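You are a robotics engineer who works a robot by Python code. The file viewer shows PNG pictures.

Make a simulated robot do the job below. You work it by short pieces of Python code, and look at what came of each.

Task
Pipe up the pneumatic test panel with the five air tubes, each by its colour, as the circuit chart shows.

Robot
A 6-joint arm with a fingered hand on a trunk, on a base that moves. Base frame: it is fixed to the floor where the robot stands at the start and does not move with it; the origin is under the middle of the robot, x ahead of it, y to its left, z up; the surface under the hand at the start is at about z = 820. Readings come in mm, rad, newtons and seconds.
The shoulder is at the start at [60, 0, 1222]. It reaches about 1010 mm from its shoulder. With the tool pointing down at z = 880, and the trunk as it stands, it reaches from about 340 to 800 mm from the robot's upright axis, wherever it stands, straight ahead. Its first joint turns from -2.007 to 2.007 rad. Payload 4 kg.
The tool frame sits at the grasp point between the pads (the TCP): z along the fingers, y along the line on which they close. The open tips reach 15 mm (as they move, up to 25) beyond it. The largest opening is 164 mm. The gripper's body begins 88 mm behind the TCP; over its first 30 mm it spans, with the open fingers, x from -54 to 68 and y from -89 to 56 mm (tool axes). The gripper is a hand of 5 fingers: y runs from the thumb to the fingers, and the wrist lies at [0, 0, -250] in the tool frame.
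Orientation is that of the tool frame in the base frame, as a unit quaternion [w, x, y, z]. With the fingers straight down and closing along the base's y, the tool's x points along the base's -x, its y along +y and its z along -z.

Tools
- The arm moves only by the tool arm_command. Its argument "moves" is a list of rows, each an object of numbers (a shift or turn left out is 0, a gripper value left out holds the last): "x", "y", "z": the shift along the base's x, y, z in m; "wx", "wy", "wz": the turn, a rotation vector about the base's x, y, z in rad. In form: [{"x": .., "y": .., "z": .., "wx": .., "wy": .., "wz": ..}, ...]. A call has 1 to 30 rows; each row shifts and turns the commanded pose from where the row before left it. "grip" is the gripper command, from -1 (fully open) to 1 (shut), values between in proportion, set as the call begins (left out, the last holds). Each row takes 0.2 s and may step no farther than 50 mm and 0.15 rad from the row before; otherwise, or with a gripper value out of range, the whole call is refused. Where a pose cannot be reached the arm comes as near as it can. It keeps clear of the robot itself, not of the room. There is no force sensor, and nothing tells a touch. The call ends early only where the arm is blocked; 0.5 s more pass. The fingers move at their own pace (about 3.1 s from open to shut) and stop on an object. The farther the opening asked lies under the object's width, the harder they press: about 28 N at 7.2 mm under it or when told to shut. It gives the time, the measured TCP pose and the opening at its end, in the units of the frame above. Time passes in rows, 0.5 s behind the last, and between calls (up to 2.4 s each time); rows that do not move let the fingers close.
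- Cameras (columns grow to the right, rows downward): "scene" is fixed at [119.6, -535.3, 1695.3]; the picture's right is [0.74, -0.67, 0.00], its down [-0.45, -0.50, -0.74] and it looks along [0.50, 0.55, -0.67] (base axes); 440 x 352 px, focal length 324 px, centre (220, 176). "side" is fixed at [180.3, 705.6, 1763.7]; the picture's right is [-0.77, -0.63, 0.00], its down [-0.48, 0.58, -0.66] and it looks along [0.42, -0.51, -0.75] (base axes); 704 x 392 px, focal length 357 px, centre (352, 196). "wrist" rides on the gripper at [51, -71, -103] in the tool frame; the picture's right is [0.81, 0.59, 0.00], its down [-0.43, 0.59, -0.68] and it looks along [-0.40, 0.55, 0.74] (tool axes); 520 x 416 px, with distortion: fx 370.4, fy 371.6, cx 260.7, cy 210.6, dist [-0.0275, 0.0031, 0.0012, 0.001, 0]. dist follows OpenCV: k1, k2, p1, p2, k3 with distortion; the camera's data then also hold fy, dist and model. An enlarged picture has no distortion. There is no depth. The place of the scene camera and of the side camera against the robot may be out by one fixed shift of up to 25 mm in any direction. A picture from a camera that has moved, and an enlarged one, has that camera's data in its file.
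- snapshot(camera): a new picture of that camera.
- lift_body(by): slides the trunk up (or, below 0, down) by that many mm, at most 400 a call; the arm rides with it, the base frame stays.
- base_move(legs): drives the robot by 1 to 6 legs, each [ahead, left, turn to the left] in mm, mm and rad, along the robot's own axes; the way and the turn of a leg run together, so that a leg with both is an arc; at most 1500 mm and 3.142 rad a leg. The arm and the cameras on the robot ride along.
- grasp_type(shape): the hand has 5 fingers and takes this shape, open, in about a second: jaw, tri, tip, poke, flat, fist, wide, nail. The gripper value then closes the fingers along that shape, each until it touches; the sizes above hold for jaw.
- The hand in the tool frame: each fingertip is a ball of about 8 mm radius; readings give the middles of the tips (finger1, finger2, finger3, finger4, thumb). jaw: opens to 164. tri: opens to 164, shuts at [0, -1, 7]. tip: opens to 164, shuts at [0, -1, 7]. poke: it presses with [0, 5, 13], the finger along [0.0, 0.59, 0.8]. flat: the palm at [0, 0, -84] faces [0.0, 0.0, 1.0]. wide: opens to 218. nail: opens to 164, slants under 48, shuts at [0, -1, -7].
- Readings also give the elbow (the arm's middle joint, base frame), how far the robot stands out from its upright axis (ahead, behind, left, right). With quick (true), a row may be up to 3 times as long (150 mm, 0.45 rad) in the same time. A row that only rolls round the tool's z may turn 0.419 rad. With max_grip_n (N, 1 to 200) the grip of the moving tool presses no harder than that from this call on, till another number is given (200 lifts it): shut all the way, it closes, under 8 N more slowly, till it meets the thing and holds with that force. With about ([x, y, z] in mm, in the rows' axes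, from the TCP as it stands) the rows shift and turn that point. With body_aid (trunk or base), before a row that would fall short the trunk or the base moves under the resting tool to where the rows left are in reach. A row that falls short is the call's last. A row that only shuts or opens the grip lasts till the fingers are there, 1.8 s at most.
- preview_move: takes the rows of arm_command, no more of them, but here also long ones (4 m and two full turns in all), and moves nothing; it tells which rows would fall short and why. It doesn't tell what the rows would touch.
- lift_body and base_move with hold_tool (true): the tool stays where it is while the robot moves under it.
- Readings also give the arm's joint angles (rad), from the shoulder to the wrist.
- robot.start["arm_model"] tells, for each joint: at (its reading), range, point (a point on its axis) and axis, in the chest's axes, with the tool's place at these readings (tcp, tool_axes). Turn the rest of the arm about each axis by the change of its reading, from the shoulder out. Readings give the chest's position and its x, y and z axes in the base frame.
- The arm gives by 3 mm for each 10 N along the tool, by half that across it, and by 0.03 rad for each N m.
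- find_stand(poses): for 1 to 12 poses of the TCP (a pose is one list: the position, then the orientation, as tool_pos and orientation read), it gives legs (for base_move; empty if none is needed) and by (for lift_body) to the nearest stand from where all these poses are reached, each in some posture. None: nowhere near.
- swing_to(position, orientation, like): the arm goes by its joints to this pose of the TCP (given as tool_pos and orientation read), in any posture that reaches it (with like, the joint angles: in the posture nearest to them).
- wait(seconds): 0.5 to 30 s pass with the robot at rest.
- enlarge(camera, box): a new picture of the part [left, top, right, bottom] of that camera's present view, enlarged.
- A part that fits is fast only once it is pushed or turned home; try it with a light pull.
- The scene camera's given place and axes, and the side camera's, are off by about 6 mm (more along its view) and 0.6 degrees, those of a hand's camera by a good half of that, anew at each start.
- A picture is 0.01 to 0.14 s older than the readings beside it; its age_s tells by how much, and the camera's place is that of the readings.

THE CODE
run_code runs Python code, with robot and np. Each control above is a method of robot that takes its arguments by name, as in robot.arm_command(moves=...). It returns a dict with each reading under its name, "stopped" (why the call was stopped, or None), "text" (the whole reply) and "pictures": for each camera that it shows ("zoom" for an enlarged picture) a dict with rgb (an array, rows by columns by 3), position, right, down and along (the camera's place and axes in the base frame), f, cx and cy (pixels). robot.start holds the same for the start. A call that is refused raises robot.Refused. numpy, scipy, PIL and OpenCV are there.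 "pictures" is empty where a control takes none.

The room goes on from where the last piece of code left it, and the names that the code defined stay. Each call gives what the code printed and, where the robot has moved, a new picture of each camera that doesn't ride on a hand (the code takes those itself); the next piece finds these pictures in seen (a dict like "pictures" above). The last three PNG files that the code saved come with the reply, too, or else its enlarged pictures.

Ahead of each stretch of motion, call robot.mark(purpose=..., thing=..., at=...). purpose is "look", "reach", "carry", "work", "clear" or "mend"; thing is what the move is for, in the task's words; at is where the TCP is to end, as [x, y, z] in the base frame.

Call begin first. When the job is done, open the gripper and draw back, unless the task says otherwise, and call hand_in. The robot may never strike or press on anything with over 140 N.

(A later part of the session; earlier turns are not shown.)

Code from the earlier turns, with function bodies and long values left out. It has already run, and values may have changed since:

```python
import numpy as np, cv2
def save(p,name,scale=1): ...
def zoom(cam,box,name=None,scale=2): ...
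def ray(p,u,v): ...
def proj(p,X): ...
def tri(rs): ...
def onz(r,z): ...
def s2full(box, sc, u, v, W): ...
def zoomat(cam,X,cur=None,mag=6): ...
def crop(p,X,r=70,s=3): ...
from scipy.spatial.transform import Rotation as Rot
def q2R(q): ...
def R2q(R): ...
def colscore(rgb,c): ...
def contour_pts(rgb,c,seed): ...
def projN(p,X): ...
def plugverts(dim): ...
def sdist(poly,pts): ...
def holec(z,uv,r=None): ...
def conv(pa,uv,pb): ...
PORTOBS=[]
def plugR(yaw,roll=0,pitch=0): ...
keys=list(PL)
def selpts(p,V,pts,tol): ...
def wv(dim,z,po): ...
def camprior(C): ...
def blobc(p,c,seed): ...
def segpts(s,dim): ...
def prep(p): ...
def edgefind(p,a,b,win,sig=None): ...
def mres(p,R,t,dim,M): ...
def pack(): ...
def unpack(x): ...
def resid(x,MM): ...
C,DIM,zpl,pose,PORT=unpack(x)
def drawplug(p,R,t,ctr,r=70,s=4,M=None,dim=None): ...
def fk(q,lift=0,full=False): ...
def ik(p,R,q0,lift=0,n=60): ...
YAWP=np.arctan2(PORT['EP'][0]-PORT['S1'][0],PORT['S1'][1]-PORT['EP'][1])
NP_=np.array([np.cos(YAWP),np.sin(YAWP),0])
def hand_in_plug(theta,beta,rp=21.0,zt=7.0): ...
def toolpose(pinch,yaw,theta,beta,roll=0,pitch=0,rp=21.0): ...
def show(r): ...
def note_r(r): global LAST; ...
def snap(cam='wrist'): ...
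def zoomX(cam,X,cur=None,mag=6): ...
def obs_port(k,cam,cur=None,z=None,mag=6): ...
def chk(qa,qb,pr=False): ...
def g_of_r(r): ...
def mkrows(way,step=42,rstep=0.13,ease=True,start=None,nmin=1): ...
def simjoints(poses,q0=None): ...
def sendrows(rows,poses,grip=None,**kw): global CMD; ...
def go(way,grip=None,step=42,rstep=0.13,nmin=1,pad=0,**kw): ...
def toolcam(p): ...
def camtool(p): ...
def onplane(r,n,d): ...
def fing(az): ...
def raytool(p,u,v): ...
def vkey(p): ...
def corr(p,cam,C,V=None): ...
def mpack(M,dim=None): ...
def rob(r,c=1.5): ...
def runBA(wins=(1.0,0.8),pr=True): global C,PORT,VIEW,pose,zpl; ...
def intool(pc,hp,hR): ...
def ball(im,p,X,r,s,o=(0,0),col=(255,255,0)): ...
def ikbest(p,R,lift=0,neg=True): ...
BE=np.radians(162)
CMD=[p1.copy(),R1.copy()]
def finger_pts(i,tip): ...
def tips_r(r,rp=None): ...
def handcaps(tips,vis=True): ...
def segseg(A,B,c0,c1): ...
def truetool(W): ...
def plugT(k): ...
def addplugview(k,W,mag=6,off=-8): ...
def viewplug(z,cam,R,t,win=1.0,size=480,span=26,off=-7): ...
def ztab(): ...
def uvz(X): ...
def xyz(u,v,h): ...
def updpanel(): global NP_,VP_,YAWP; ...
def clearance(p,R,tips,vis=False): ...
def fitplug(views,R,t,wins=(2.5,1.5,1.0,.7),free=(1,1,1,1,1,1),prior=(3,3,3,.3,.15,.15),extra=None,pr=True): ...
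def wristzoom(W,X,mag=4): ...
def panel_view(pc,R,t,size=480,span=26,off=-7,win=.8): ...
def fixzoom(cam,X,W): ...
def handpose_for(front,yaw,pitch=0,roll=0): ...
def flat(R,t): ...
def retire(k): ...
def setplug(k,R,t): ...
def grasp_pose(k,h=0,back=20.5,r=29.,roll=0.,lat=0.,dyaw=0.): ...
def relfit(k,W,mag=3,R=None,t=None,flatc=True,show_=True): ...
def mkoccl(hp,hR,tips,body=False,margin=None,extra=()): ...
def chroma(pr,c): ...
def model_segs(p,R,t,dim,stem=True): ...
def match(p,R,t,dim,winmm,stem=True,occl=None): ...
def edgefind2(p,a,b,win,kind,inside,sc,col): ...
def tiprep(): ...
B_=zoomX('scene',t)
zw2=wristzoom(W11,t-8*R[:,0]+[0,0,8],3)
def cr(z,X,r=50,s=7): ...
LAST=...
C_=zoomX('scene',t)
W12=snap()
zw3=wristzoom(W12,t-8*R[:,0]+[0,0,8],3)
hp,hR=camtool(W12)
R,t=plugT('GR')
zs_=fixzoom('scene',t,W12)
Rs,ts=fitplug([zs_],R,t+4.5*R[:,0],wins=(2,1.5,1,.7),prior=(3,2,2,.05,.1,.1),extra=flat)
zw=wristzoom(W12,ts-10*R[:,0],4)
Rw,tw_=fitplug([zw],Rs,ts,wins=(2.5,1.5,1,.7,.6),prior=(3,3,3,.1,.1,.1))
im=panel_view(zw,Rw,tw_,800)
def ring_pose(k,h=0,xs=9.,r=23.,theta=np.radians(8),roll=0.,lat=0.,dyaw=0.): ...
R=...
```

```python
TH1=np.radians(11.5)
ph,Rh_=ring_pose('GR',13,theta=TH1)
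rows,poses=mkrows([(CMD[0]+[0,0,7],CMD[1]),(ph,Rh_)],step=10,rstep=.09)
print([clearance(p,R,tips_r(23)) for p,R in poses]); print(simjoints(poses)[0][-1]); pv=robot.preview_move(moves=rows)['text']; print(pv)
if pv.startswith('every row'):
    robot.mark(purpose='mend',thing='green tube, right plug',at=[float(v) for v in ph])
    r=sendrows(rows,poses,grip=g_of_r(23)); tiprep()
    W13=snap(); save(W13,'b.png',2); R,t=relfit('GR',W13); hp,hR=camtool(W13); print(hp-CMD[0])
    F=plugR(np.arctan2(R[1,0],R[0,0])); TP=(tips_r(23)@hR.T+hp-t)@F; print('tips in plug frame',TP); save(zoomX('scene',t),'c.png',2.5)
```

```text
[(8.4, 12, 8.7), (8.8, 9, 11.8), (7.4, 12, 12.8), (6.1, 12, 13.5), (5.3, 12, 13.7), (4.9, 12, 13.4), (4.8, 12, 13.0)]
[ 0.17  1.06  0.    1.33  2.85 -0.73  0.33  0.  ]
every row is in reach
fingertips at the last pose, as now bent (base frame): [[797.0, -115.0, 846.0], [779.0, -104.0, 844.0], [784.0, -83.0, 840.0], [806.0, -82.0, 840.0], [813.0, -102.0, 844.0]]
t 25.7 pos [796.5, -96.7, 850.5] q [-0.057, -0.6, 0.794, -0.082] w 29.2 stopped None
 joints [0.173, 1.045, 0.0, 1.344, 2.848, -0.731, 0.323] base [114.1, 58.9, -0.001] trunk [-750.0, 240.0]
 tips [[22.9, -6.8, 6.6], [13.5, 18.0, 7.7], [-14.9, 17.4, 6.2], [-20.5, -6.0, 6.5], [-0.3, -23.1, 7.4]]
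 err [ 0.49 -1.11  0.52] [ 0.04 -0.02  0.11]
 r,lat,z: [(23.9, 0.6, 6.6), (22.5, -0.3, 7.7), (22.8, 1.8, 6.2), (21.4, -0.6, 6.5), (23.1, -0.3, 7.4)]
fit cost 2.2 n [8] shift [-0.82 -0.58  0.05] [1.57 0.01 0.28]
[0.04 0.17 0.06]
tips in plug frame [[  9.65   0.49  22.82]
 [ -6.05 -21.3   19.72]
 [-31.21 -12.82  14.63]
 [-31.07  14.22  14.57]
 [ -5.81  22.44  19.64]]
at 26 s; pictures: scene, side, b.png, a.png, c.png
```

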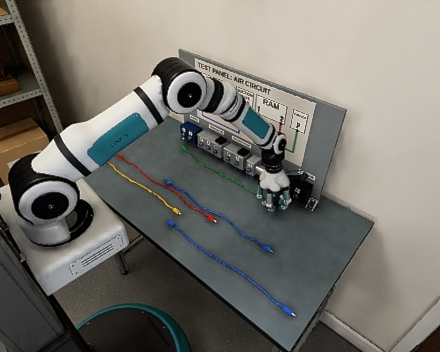

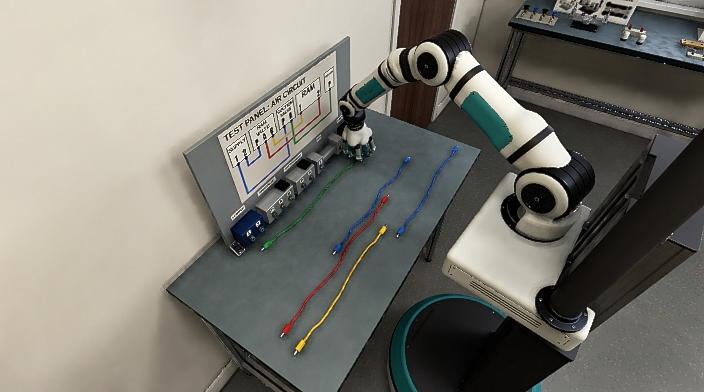

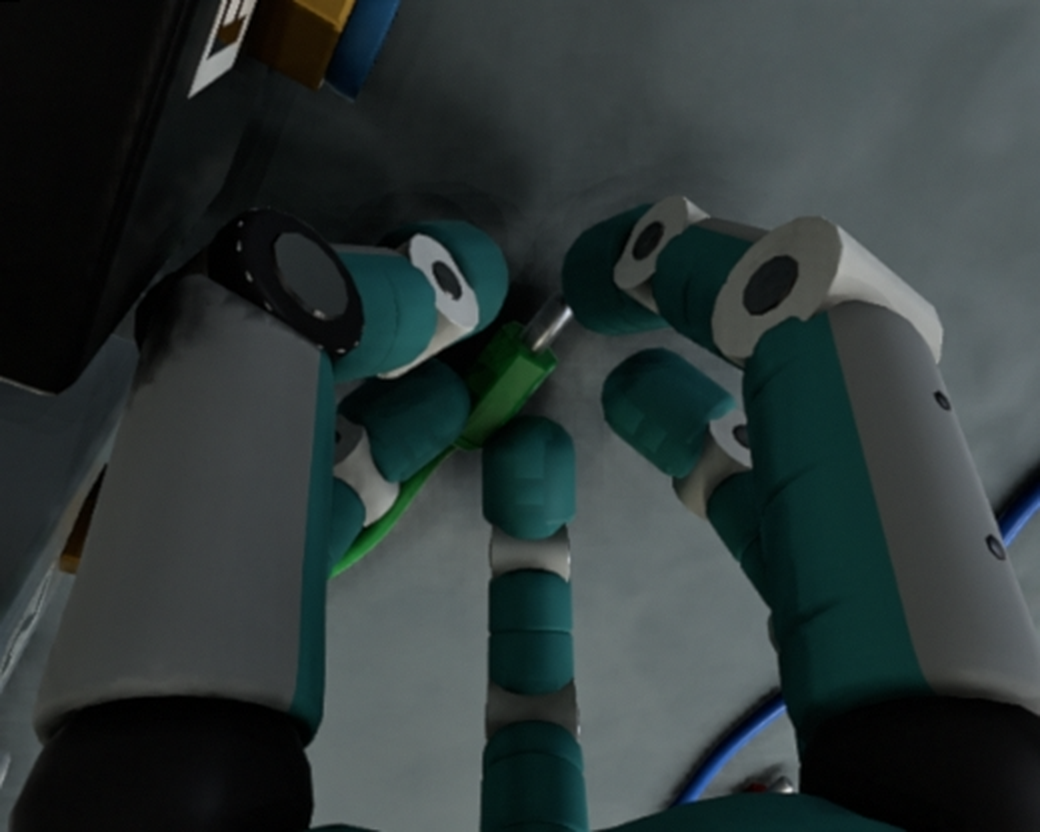

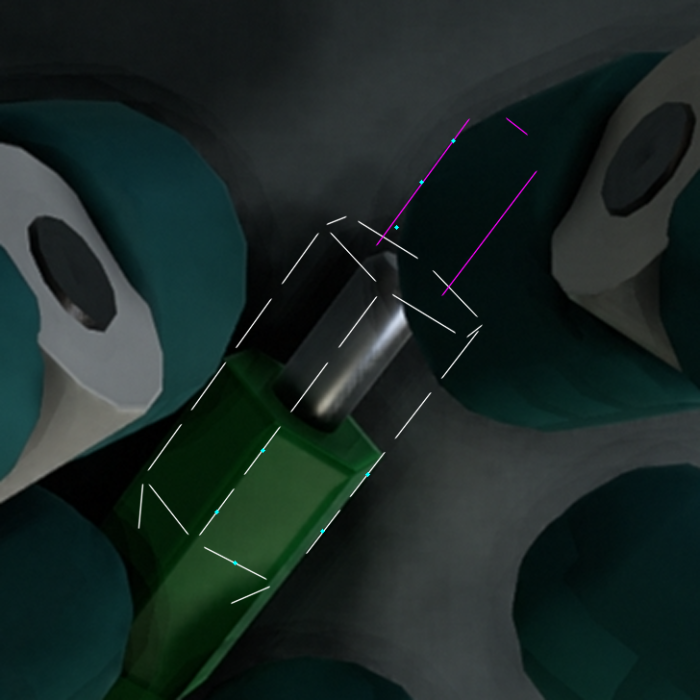

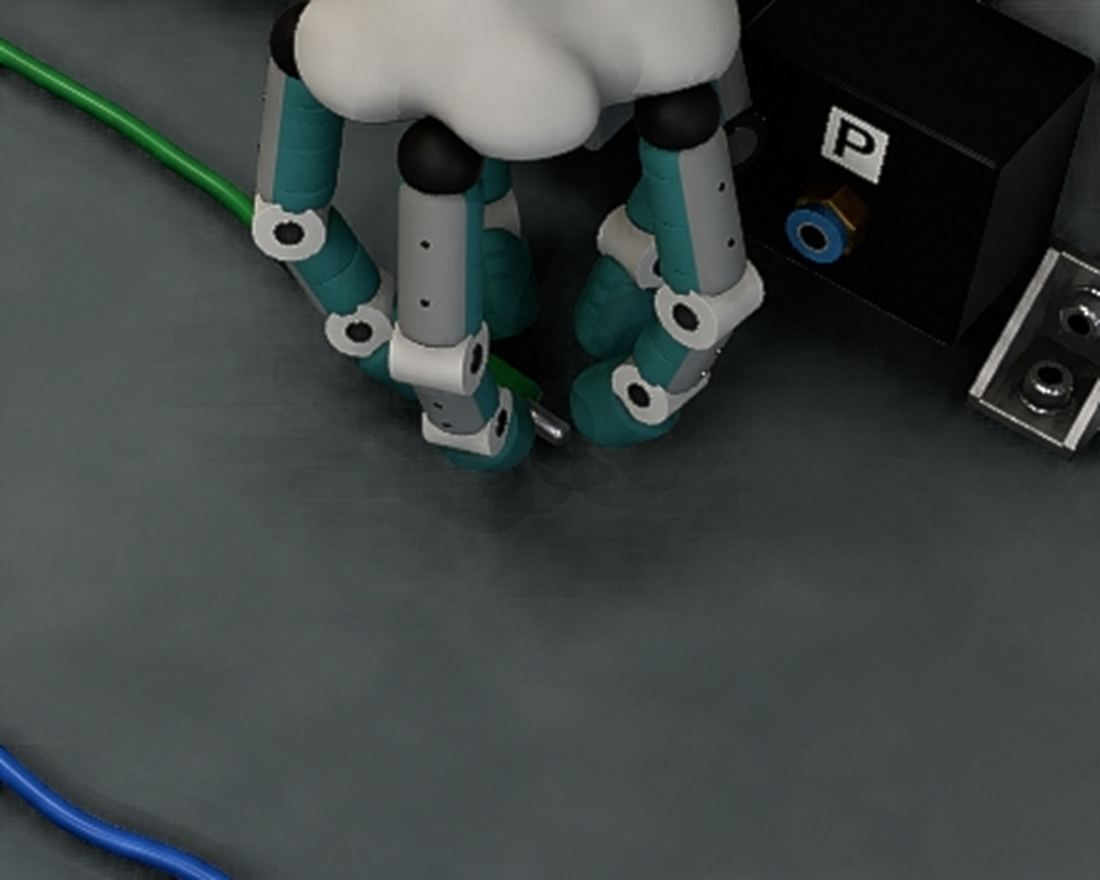

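```python
R,t=plugT('GR'); hp,hR=camtool(W13)
zs_=fixzoom('scene',t-12*R[:,0],W13); zw=wristzoom(W13,t-20*R[:,0],4); zw['occl']=mkoccl(hp,hR,LAST['fingertips'],margin=-1.5)
def br(p,g=1.8): return np.clip((p['rgb'] if isinstance(p,dict) else p)*g,0,255).astype(np.uint8)
save(br(zw),'a.png',2); c_,o_=crop(zs_,t-12*R[:,0],60,8); save(br(c_),'b.png'); print(o_)
```

```text
(160, 116)
at 26 s; pictures: a.png, b.png
```

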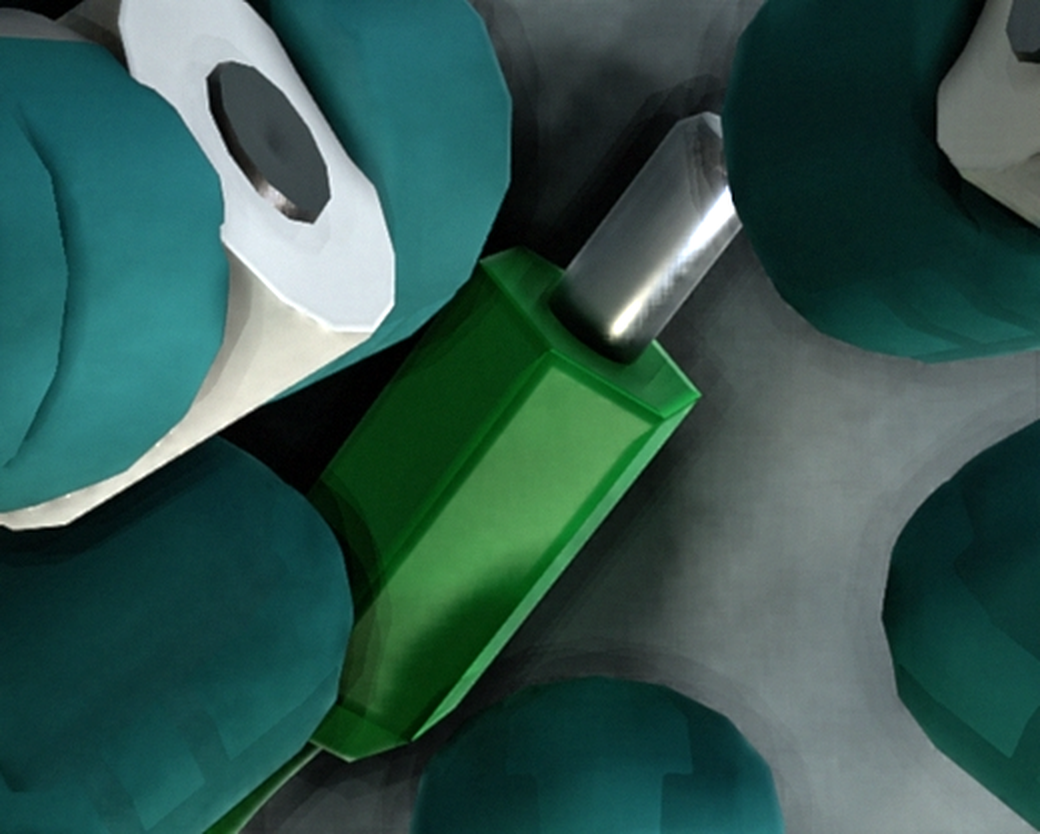

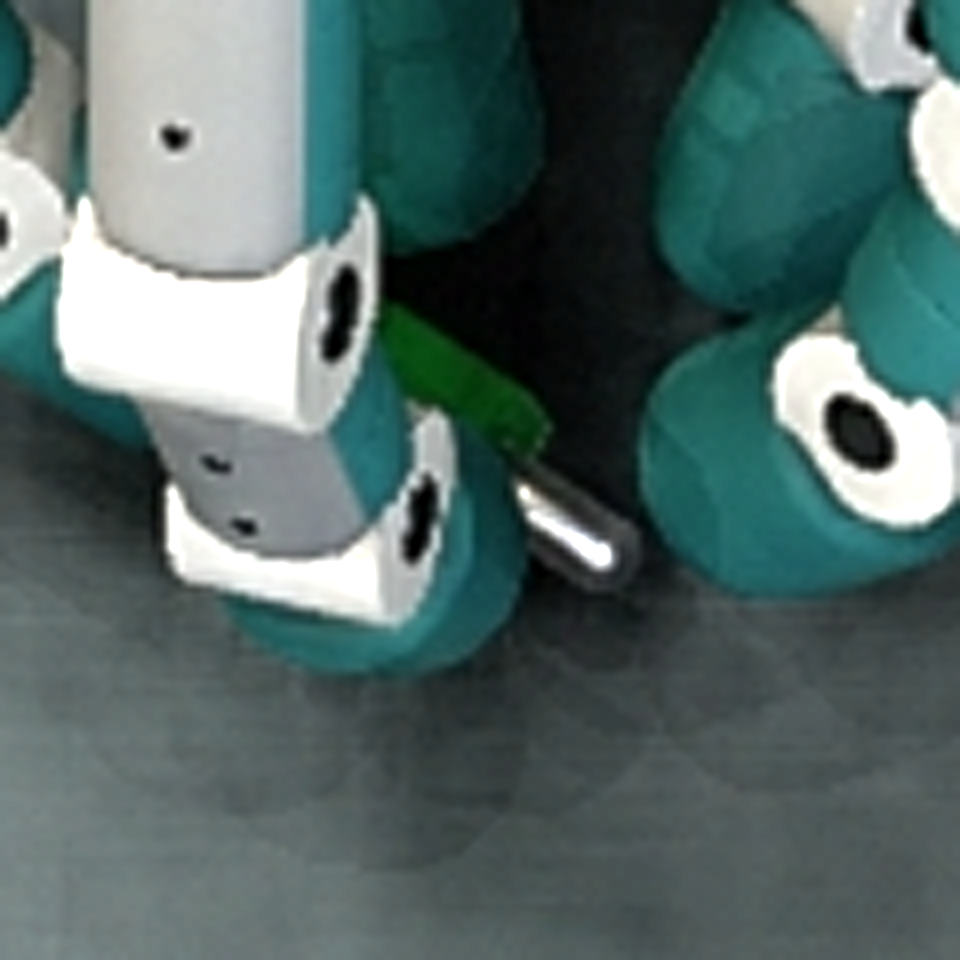

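```python
R,t=plugT('GR')
Rw,tw_=fitplug([zw],R,t-13*R[:,0],wins=(3,2.5,1.5,1,.7,.6),prior=(3,3,3,.1,.1,.1))
print(tw_,zpl,np.degrees(Rot.from_matrix(Rw).as_euler('ZYX')))
save(np.hstack([br(panel_view(zw,Rw,tw_,800)),br(panel_view(zs_,Rw,tw_,800,span=35))]),'a.png')
print('tips in plug frame',(tips_r(23)@hR.T+hp-tw_)@Rw)
save(zoom('scene',[175,130,300,230]),'b.png',2.5)
```

```text
fit cost 8.1 n [18] shift [-0.56 -0.48  0.14] [1.95 0.08 0.22]
[795.63 -96.98 824.97] 824.8598048452619 [-87.73   0.07   3.07]
tips in plug frame [[ 22.36   1.59  22.73]
 [  6.68 -20.35  20.78]
 [-18.48 -12.18  15.2 ]
 [-18.36  14.81  13.7 ]
 [  6.88  23.33  18.35]]
at 26 s; pictures: a.png, b.png
```

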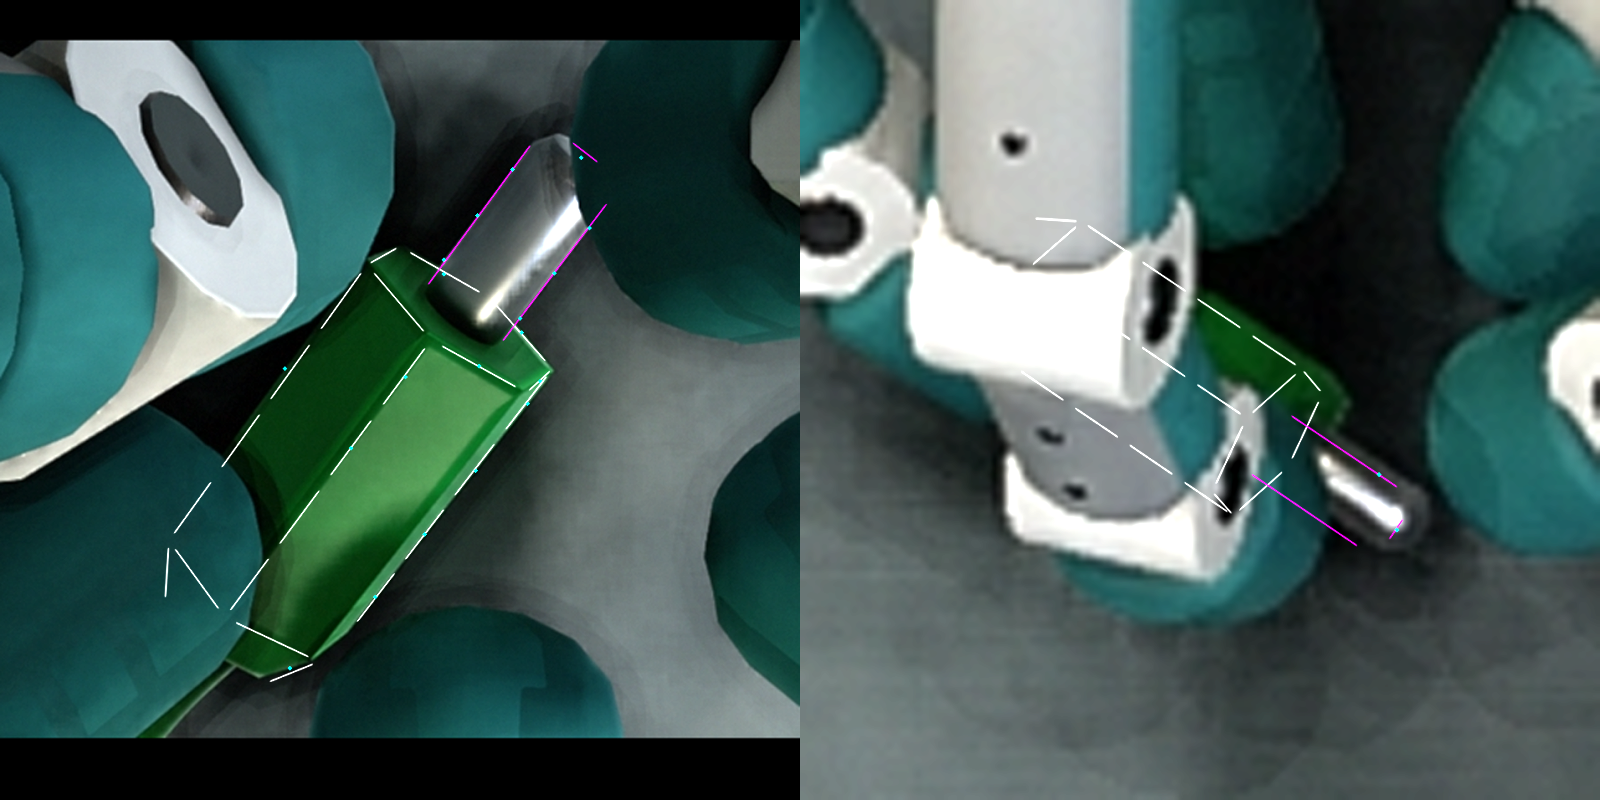

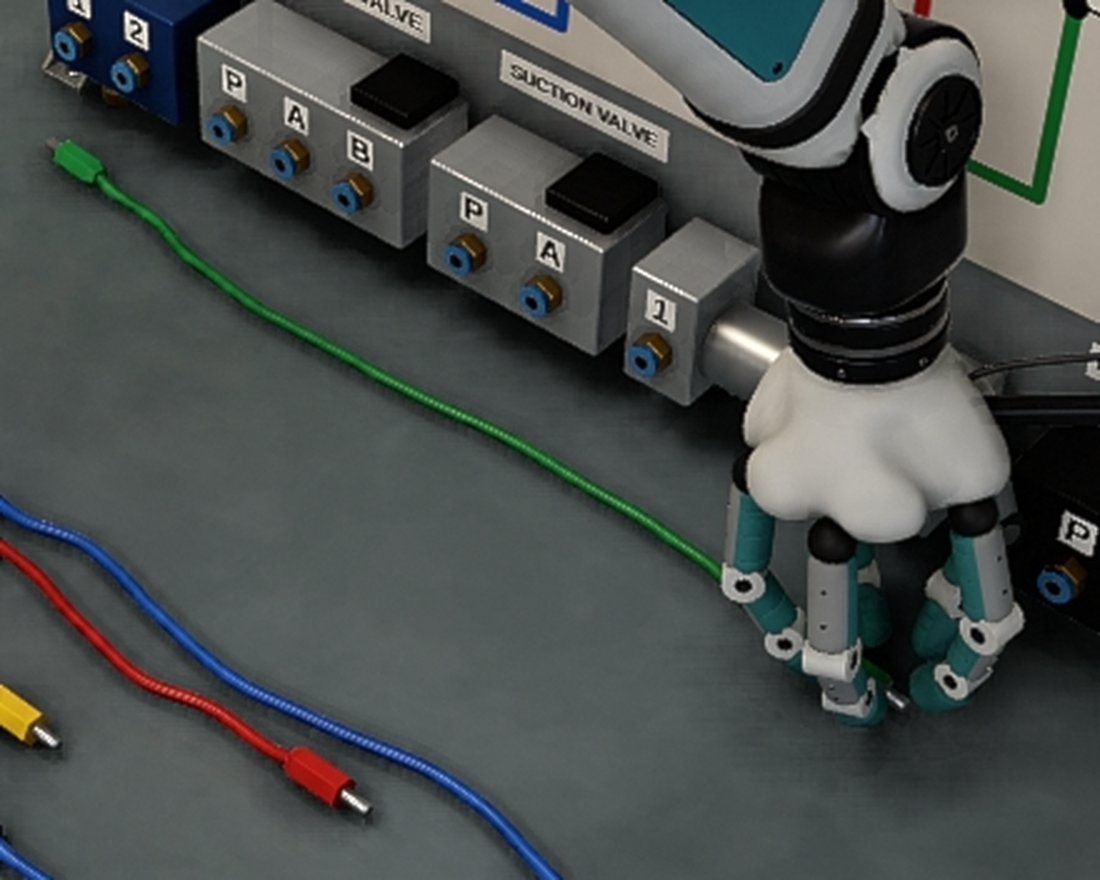

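```python
retire('GR'); setplug('GR',Rw,tw_+1.0*Rw[:,0]); pose['GR'][3]=0
F=plugR(pose['GR'][2]); R,t=plugT('GR')
def tipsF(W=None,cmd=False):
    hp,hR=(CMD if cmd else camtool(W)); return (np.array(LAST['fingertips'])@hR.T+hp-t)@F
tg=CMD[0]+F@[2.5,-1.5,-7.5]
print(clearance(tg,CMD[1],tips_r(29)),clearance(tg-[0,0,5],CMD[1],tips_r(29)),(tips_r(29)@CMD[1].T+tg-t)@F)
robot.mark(purpose='mend',thing='green tube, right plug',at=[float(v) for v in tg])
rows,poses=mkrows([(CMD[0]+F@[1.5,-1.5,0],CMD[1]),(tg,CMD[1])],step=3.5)
r=sendrows(rows,poses,grip=g_of_r(29)); tiprep(); print(tipsF(cmd=True))
```

```text
(2.3, 12, 4.5) (2.3, 12, -0.5) [[ 29.94  -1.18  16.54]
 [ 10.2  -28.69  12.55]
 [-21.54 -18.03   6.08]
 [-21.4   16.06   6.08]
 [ 10.41  26.47  12.55]]
t 27.2 pos [793.3, -98.2, 842.1] q [-0.056, -0.6, 0.794, -0.082] w 40.9 stopped None
 joints [0.176, 1.058, 0.0, 1.346, 2.843, -0.714, 0.326] base [114.1, 58.9, -0.001] trunk [-750.0, 240.0]
 tips [[28.3, -9.0, 7.3], [16.8, 23.9, 7.2], [-17.3, 23.4, 6.9], [-27.0, -8.6, 7.0], [-0.9, -29.2, 7.1]]
 err [-1.31 -0.06 -0.38] [ 0.11 -0.11  0.12]
 r,lat,z: [(29.7, 0.2, 7.3), (29.2, 0.5, 7.2), (29.1, 0.2, 6.9), (28.3, -0.2, 7.0), (29.2, -0.9, 7.1)]
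[[ 30.68  -1.37  16.39]
 [  9.87 -29.03  12.28]
 [-21.77 -17.89   6.14]
 [-20.97  15.54   6.17]
 [  9.65  26.95  12.29]]
at 27 s; pictures: scene, side
```

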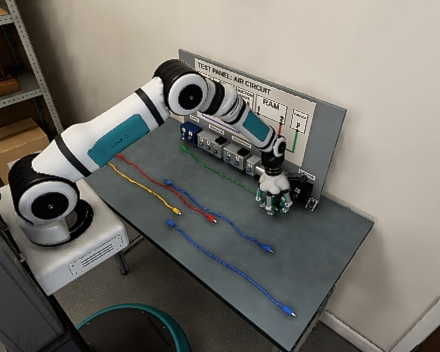

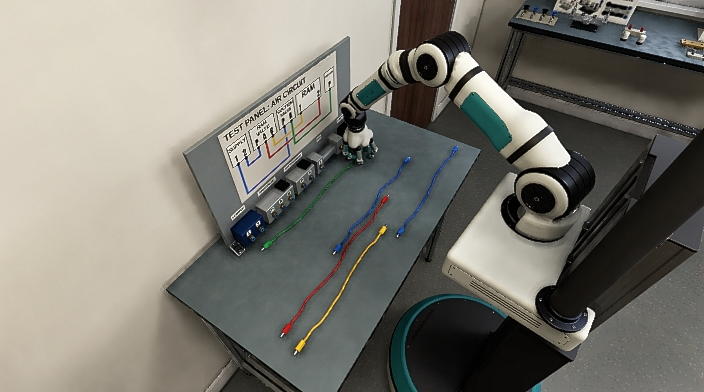

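```python
r=go([(CMD[0]+[0,0,-5.5],CMD[1])],step=3); tiprep(); print(tipsF(cmd=True))
W14=snap(); hp,hR=camtool(W14); print(hp-CMD[0]); Rw,tw_=relfit('GR',W14); print(tw_-t)
print('tips in plug frame',(np.array(LAST['fingertips'])@hR.T+hp-tw_)@F); save(br(zoomX('scene',t),1.4),'b.png',2.5)
```

```text
t 28.0 pos [795.0, -97.5, 838.9] q [-0.054, -0.599, 0.794, -0.082] w 42.4 stopped None
 joints [0.178, 1.065, 0.0, 1.34, 2.847, -0.71, 0.323] base [114.1, 59.0, -0.001] trunk [-750.0, 240.0]
 tips [[28.3, -9.0, 7.3], [16.8, 23.9, 7.2], [-15.5, 22.4, 5.4], [-26.9, -9.0, 6.2], [0.4, -27.8, 5.8]]
 err [0.39 0.64 1.92] [ 0.24 -0.3   0.04]
 r,lat,z: [(29.7, 0.2, 7.3), (29.2, 0.5, 7.2), (27.2, -0.6, 5.4), (28.4, 0.2, 6.2), (27.8, 0.4, 5.8)]
[[ 30.68  -1.37  10.89]
 [  9.87 -29.03   6.78]
 [-20.09 -17.5    2.51]
 [-20.92  15.89   1.5 ]
 [ 10.17  25.21   8.22]]
[-1.73  0.46  3.05]
fit cost 9.4 n [24] shift [-0.89 -1.16  0.21] [2.71 0.01 0.1 ]
[-1.17  0.84  0.21]
tips in plug frame [[ 31.03  -1.89  13.56]
 [ 10.24 -29.57   9.46]
 [-19.76 -18.07   5.4 ]
 [-20.65  15.32   4.52]
 [ 10.47  24.67  11.11]]
at 28 s; pictures: scene, side, a.png, b.png
```

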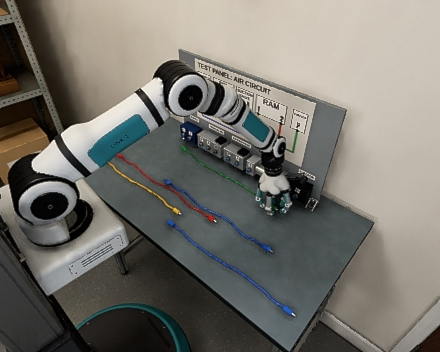

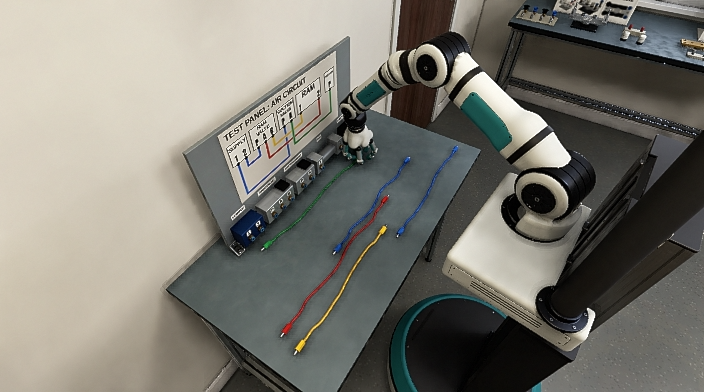

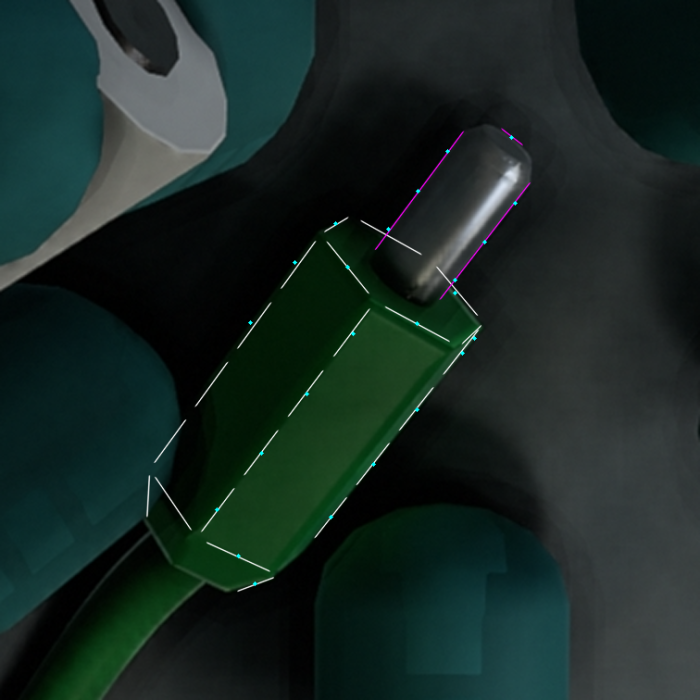

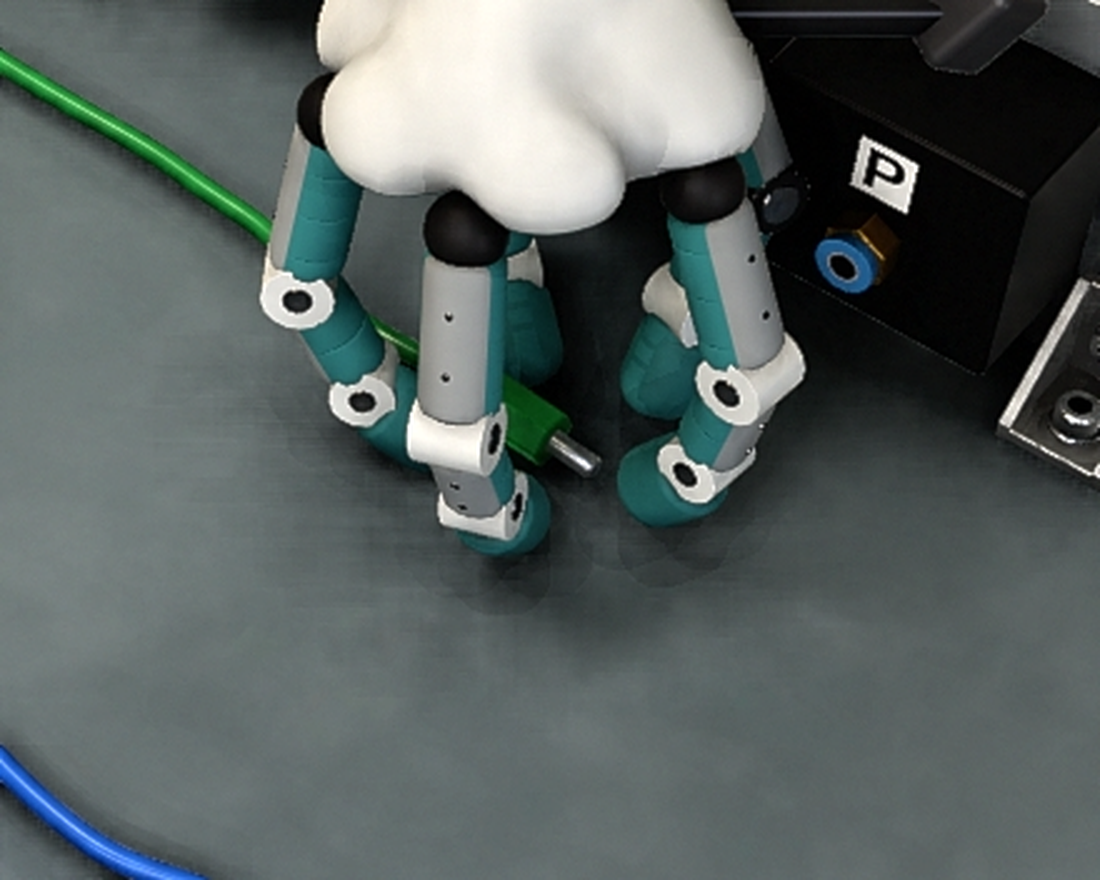

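```python
BE=np.radians(90); ZB=2.2   # tips are this much lower than my camera frame says
def ring_pose(k,h=0,xs=8.,r=24.,theta=np.radians(5),roll=0.,lat=0.,dyaw=0.):
    R,t=plugT(k); F=plugR(pose[k][2]+dyaw)
    pin=t+(xs-1.809*r*np.cos(theta))*F[:,0]+lat*F[:,1]; pin[2]=ztab()+8+2.5+h
    return toolpose(pin,pose[k][2]+dyaw,theta,BE,roll=roll,rp=.809*r)
for lift in(0,-80,-140):
    print('lift',lift)
    for k in keys: print(k,ikbest(*ring_pose(k),lift=lift,neg=False))
    for k in('S1','VA','UA','R2','EP'):
        p,R=toolpose(PORT[k]-24*NP_,YAWP,np.radians(83),BE,rp=0,); print(k,ikbest(p,R,lift),clearance(p,R,tips_r(13)))
print(clearance(*ring_pose('GR'),tips_r(24)))
```

```text
lift 0
YL [-0.99  0.92  0.    1.64  0.11  0.51  2.34]
YR [-0.26  0.67  0.    2.28 -0.4   0.22 -1.03]
RL [-0.89  0.97  0.    1.53  0.11  0.58  2.26]
RR [ 0.04  0.73  0.    2.11 -0.29  0.3  -1.44]
AL [-0.41  0.78  0.    1.98  0.24  0.37  1.65]
AR [ 0.45  0.87  0.    1.77 -0.16  0.46 -1.99]
BL [-0.03  0.62  0.    2.43  0.76  0.13  0.73]
BR [ 0.84  0.89  0.    1.71 -0.11  0.47 -2.44]
GL [-0.48  1.18  0.    1.1   0.11  0.83  1.93]
GR [ 0.19  1.08  0.    1.31 -0.13  0.74 -1.71]
S1 [-0.78  1.27  0.    1.65  0.69 -1.28  3.  ] (15.0, 14, 14.5)
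VA [-0.49  1.22  0.    1.88  0.38 -1.41  3.13] (14.9, 14, 14.5)
UA [-0.1   1.21  0.    1.95 -0.01 -1.47  3.14] (14.9, 14, 14.5)
R2 [ 0.36  1.23  0.    1.82 -0.48 -1.37 -3.1 ] (14.9, 14, 14.5)
EP [ 0.52  1.26  0.    1.69 -0.65 -1.29 -3.02] (14.9, 14, 14.5)
lift -80
YL [-0.99  0.76  0.    1.69  0.1   0.63  2.36]
YR [-0.26  0.42  0.    2.35 -0.23  0.4  -1.21]
RL [-0.89  0.81  0.    1.59  0.1   0.68  2.28]
RR [ 0.04  0.51  0.    2.17 -0.2   0.46 -1.55]
AL [-0.41  0.58  0.    2.04  0.17  0.51  1.72]
AR [ 0.45  0.69  0.    1.82 -0.13  0.59 -2.03]
BL [-0.03  0.34  0.    2.5   0.28  0.32  1.22]
BR [ 0.84  0.72  0.    1.77 -0.09  0.59 -2.46]
GL [-0.48  1.03  0.    1.16  0.1   0.91  1.94]
GR [ 0.19  0.92  0.    1.37 -0.11  0.83 -1.73]
S1 [-0.78  1.06  0.    1.81  0.7  -1.23  2.96] (15.0, 14, 14.5)
VA [-0.49  1.    0.    2.03  0.38 -1.34  3.1 ] (14.9, 14, 14.5)
UA [-0.1   0.98  0.    2.11 -0.01 -1.4  -3.14] (14.9, 14, 14.5)
R2 [ 0.36  1.01  0.    1.98 -0.48 -1.31 -3.07] (14.9, 14, 14.5)
EP [ 0.52  1.04  0.    1.85 -0.67 -1.25 -2.99] (14.9, 14, 14.5)
lift -140
YL [-0.99  0.64  0.    1.7   0.08  0.73  2.38]
YR [-0.26  0.25  0.    2.36 -0.16  0.55 -1.28]
RL [-0.89  0.7   0.    1.6   0.09  0.78  2.29]
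RR [ 0.04  0.36  0.    2.18 -0.15  0.59 -1.59]
AL [-0.41  0.44  0.    2.05  0.14  0.63  1.76]
AR [ 0.45  0.57  0.    1.83 -0.11  0.7  -2.05]
BL [-0.03  0.14  0.    2.52  0.18  0.5   1.33]
BR [ 0.84  0.6   0.    1.78 -0.08  0.69 -2.47]
GL [-0.48  0.93  0.    1.18  0.09  1.    1.95]
GR [ 0.19  0.82  0.    1.38 -0.11  0.92 -1.74]
S1 [-0.78  0.9   0.    1.9   0.72 -1.18  2.91] (15.0, 14, 14.5)
VA [-0.49  0.82  0.    2.12  0.39 -1.27  3.07] (14.9, 14, 14.5)
UA [-0.1   0.8   0.    2.2  -0.01 -1.31 -3.14] (14.9, 14, 14.5)
R2 [ 0.36  0.84  0.    2.07 -0.5  -1.24 -3.03] (14.9, 14, 14.5)
EP [ 0.52  0.89  0.    1.93 -0.68 -1.19 -2.94] (14.9, 14, 14.5)
(6.2, 9, 2.5)
at 28 s; pictures: none, as the robot has not moved
```

```python
def chk2(qa,qb,tips,lift=0):
    out=[];P=[]
    for s in np.linspace(0,1,21):
        p,R=fk(qa+(qb-qa)*s,lift); out.append(clearance(p,R,tips)); P.append(p)
    P=np.array(P); d=P[-1]-P[0]; dev=np.linalg.norm(np.cross(P-P[0],d/np.linalg.norm(d)),axis=1).max()
    return min(o[0] for o in out),min(o[2] for o in out),round(dev),round(P[:,2].min()-min(P[0,2],P[-1,2]))
qnow=np.array(LAST['joint angles'])
for qa_ in([0.2,.62,0,2.0,2.3,-.45,.2],[0.22,.7,0,1.9,2.4,-.5,.1]):
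    qa_=np.array(qa_); print(fk(qa_)[0],chk2(qnow,qa_,tips_r(29)))
    for d in([-70,0,60],[-110,0,70]):
        p,R=ring_pose('GR'); p=p+d; qb=ikbest(p,R,neg=False); print('  ',p,qb,chk2(qa_,qb,tips_r(29)))
```

```text
[ 666.95 -120.95  924.86] (3.8, 3.1, 14, 0)
   [725.01 -81.47 897.58] [ 0.22  0.81  0.    1.66 -0.14  0.66 -1.72] (25.0, 62.1, 80, 0)
   [685.01 -81.47 907.58] [ 0.23  0.71  0.    1.81 -0.15  0.6  -1.72] (47.5, 71.6, 103, 0)
[ 677.84 -133.95  907.59] (3.8, 3.1, 10, 0)
   [725.01 -81.47 897.58] [ 0.22  0.81  0.    1.66 -0.14  0.66 -1.72] (14.4, 61.1, 93, -1)
   [685.01 -81.47 907.58] [ 0.23  0.71  0.    1.81 -0.15  0.6  -1.72] (35.2, 64.5, 121, -1)
at 28 s; pictures: none, as the robot has not moved
```

```python
qa_=np.array([0.2,.62,0,2.0,2.3,-.45,.2]); pa,Ra=fk(qa_)
pg,Rg=ring_pose('GR',14); pb=ring_pose('GR')[0]+[-70,0,60]; qb=ikbest(pb,Rg,neg=False)
robot.mark(purpose='mend',thing='green tube, right plug',at=[float(v) for v in pg])
rows,poses=mkrows([(CMD[0]+[-5,0,22],CMD[1]),(pa,Ra)],step=28); print(simjoints(poses)[1])
r=sendrows(rows,poses)
print(chk2(np.array(LAST['joint angles']),qb,tips_r(29)))
r=note_r(robot.swing_to(position=[float(v) for v in pb],orientation=R2q(Rg),like=[float(v) for v in qb])); CMD=[pb.copy(),Rg.copy()]
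zs_=fixzoom('scene',plugT('GR')[1],snap()); R,t=plugT('GR'); save(br(panel_view(zs_,R,t,700,span=40),1.3),'a.png')
```

```text
[1.75 0.93 0.57 0.02 0.69 2.68]
t 29.9 pos [666.6, -120.3, 924.5] q [0.112, 0.807, -0.559, 0.157] w 42.1 stopped None
 joints [0.197, 0.611, 0.0, 2.007, 2.306, -0.45, 0.194] base [114.1, 58.9, -0.001] trunk [-750.0, 240.0]
 tips [[28.3, -9.0, 7.3], [16.8, 23.9, 7.2], [-16.8, 24.2, 6.5], [-26.8, -9.3, 7.1], [-0.6, -28.2, 6.3]]
 err [-0.35  0.65 -0.36] [0.05 0.15 0.19]
(25.7, 62.1, 81, 0)
t 34.4 pos [725.1, -82.5, 897.5] q [-0.002, -0.018, 0.999, -0.042] w 42.1 stopped None
 joints [0.218, 0.805, 0.0, 1.66, -0.134, 0.665, -1.717] base [114.1, 58.9, -0.001] trunk [-750.0, 240.0]
 tips [[28.3, -9.0, 7.3], [16.8, 23.9, 7.2], [-16.8, 24.2, 6.5], [-26.8, -9.3, 7.1], [-0.6, -28.2, 6.3]]
at 34 s; pictures: scene, side, a.png
```

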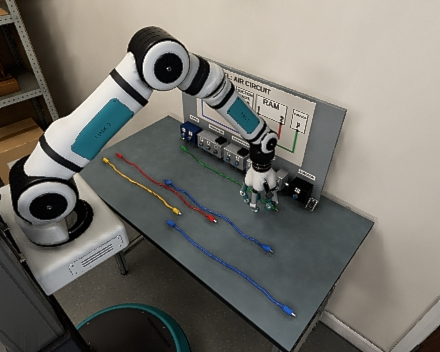

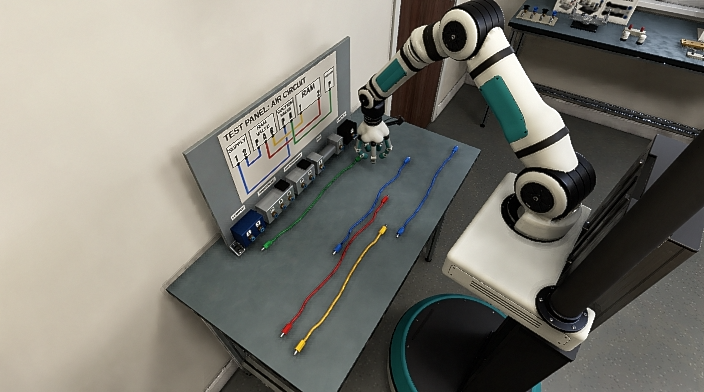

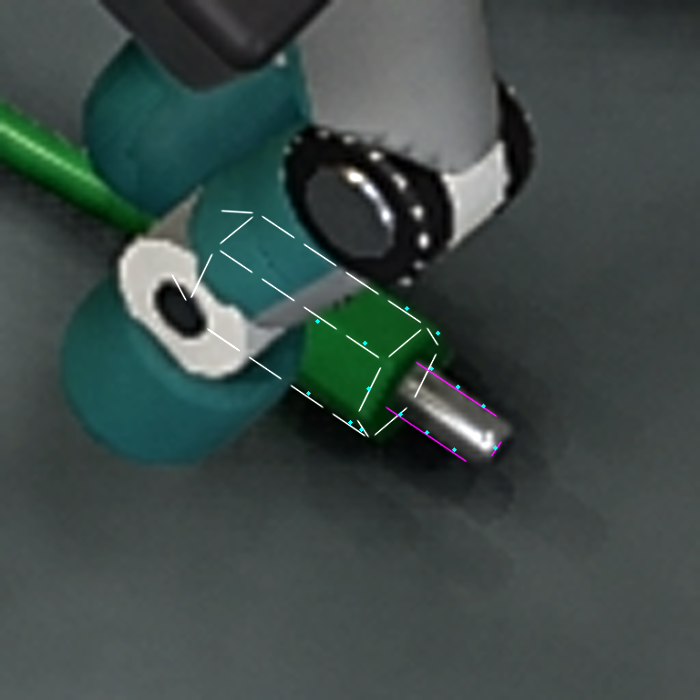

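```python
pose['GR'][:2]+=[0.4,-0.8]
pg,Rg=ring_pose('GR',12)
rows,poses=mkrows([(pg+[-10,0,14],Rg),(pg,Rg)],step=22); print([clearance(p,R,tips_r(24))[0] for p,R in poses])
robot.mark(purpose='mend',thing='green tube, right plug',at=[float(v) for v in pg])
r=sendrows(rows,poses,grip=g_of_r(24)); tiprep()
W15=snap(); hp,hR=camtool(W15); print(hp-CMD[0]); R,t=relfit('GR',W15,4)
F=plugR(np.arctan2(R[1,0],R[0,0])); TP=(tips_r(24)@hR.T+hp-t)@F; print('tips in plug frame',TP); save(br(W15,1.3),'b.png',2)
```

```text
[68.1, 46.5, 26.8, 11.2, 5.5]
t 35.9 pos [795.8, -83.4, 850.0] q [-0.001, -0.018, 0.999, -0.043] w 31.5 stopped None
 joints [0.195, 1.047, 0.0, 1.326, -0.122, 0.756, -1.712] base [114.1, 58.9, -0.001] trunk [-750.0, 240.0]
 tips [[22.8, -7.1, 7.1], [14.3, 19.3, 7.7], [-14.3, 19.0, 7.1], [-22.7, -7.5, 6.8], [-0.7, -23.9, 7.0]]
 err [ 0.39 -1.13  0.42] [ 0.07  0.21 -0.22]
 r,lat,z: [(23.9, 0.3, 7.1), (24.0, -0.2, 7.7), (23.8, 0.4, 7.1), (23.9, 0.1, 6.8), (23.9, -0.7, 7.0)]
[-0.79 -1.26  1.32]
fit cost 6.5 n [15] shift [-1.26  0.55  0.06] [-8.1   0.09 -1.62]
tips in plug frame [[ -5.48 -24.03  19.75]
 [-32.41 -15.95  17.43]
 [-33.07  12.25  17.27]
 [ -6.55  21.61  19.49]
 [ 10.51  -0.81  21.02]]
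at 36 s; pictures: scene, side, a.png, b.png
```

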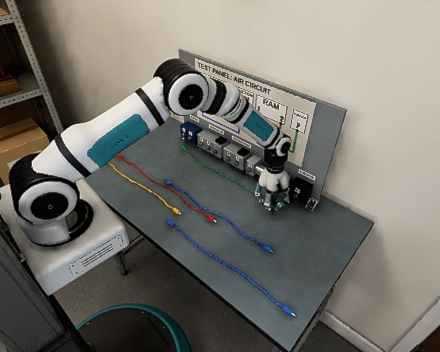

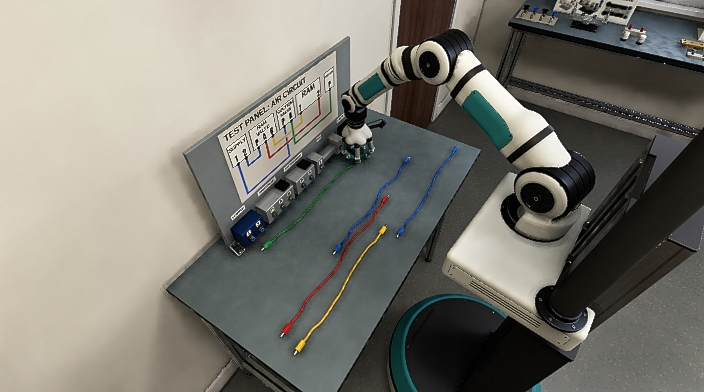

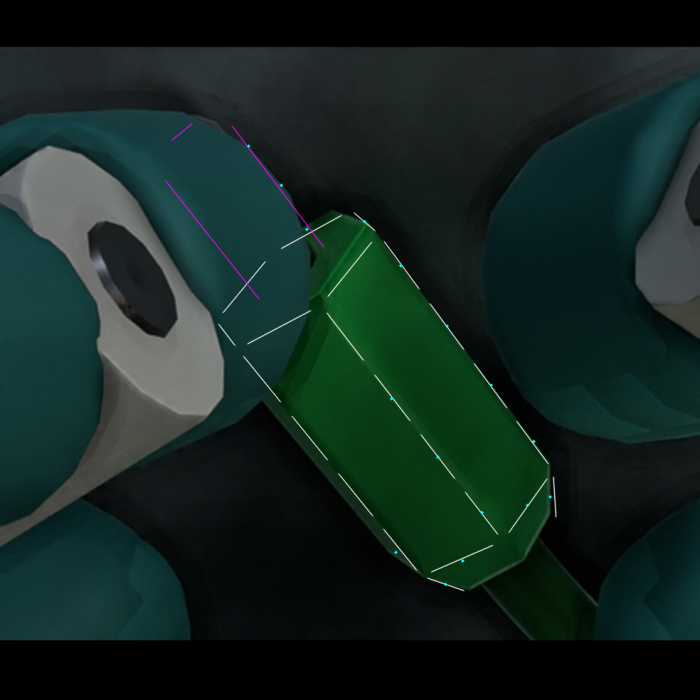

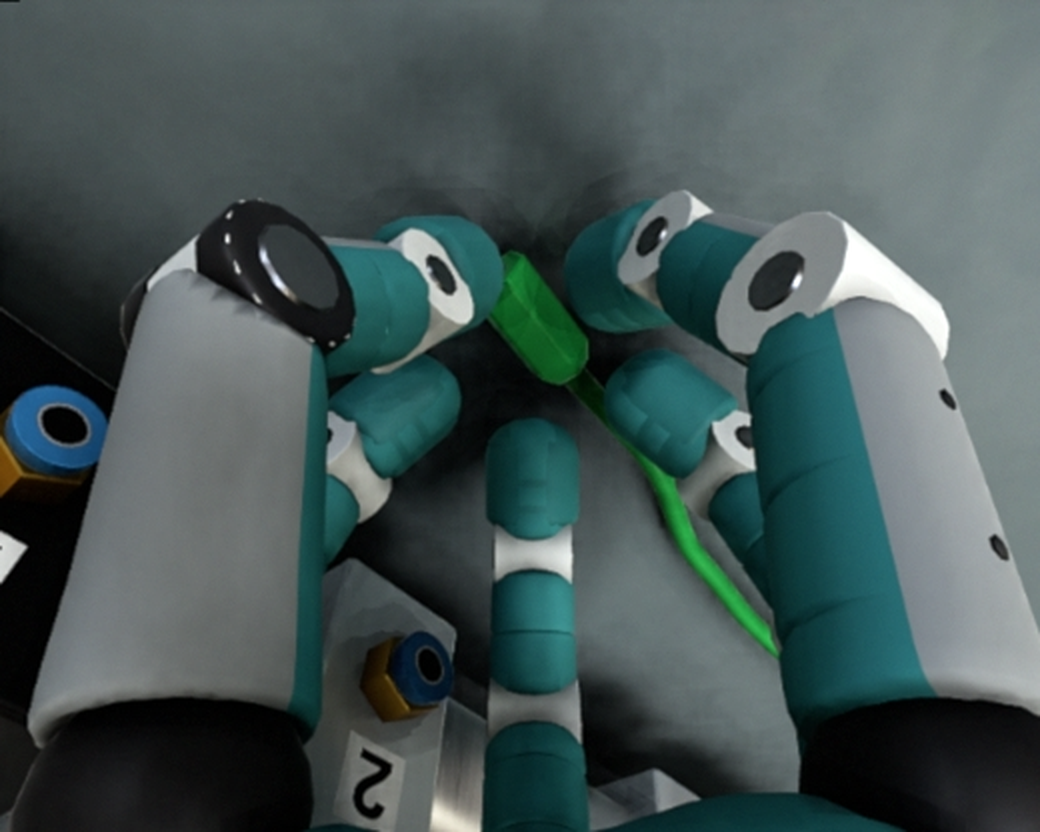

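```python
ims=[]
for k in('EP','R2'):
    z,c,uv,ar=obs_port(k,'wrist',W15,mag=3); print(k,c,uv,round(ar,1)); PORTOBS.append((k,'wrist',z,c)); im=z['rgb'].copy(); cv2.circle(im,(int(c[0]),int(c[1])),2,(255,0,0),-1); ims.append(im)
save(np.hstack(ims),'b.png')
grp=pose.pop('GR'); runBA((1.0,.8)); pose['GR']=grp; updpanel(); print(PORT['EP'],PORT['S1'])
hp,hR=truetool(W15); print(hp-CMD[0])
R,t=plugT('GR'); zw=wristzoom(W15,t-10*R[:,0],4); zw['stem']=False
R,t=fitplug([zw],R,t,wins=(2.5,1.5,1,.7,.6),extra=flat,prior=(3,3,3,.03,.1,.03)); save(br(panel_view(zw,R,t,700),1.4),'a.png')
F=plugR(np.arctan2(R[1,0],R[0,0])); TP=(tips_r(24)@hR.T+hp-t)@F; print('tips in plug frame',TP)
```

```text
EP [ 98.56 223.53] [ 98.16 209.59] 50.3
R2 [252.24 214.03] [262.38 208.14] 109.1
cost 126.9 {'scene': array([ 2.04,  2.95, -4.15, -0.27,  0.34, -0.24]), 'side': array([ 1.45,  9.93,  3.57,  0.14, -0.04,  0.02]), 'wrist': array([-3.45, -1.05, -4.68, -0.24,  0.05,  0.02])} zpl 825.06
  view [-0.67  0.08  0.22] [-0.02 -0.    0.03]
  view [ 0.27 -0.09  0.25] [-0.01 -0.02 -0.01]
  view [0.04 0.37 0.18] [-0.04  0.    0.08]
  view [-0.26  0.06 -0.32] [ 0.01  0.01 -0.06]
  view [-0.64 -0.01  0.5 ] [-0.01 -0.02  0.02]
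  view [ 0.9  -0.51 -1.3 ] [ 0.04  0.03 -0.06]
[ 853.16 -133.79  873.46] [785.61 427.65 873.51]
[-2.33 -1.77  1.93]
fit cost 6.7 n [12] shift [-0.53 -0.39  0.15] [-1.99  0.28 -0.04]
tips in plug frame [[ -6.39 -24.89  20.15]
 [-33.1  -16.11  17.82]
 [-33.01  12.1   17.65]
 [ -6.25  20.76  19.89]
 [ 10.2   -2.11  21.44]]
at 36 s; pictures: b.png, a.png
```

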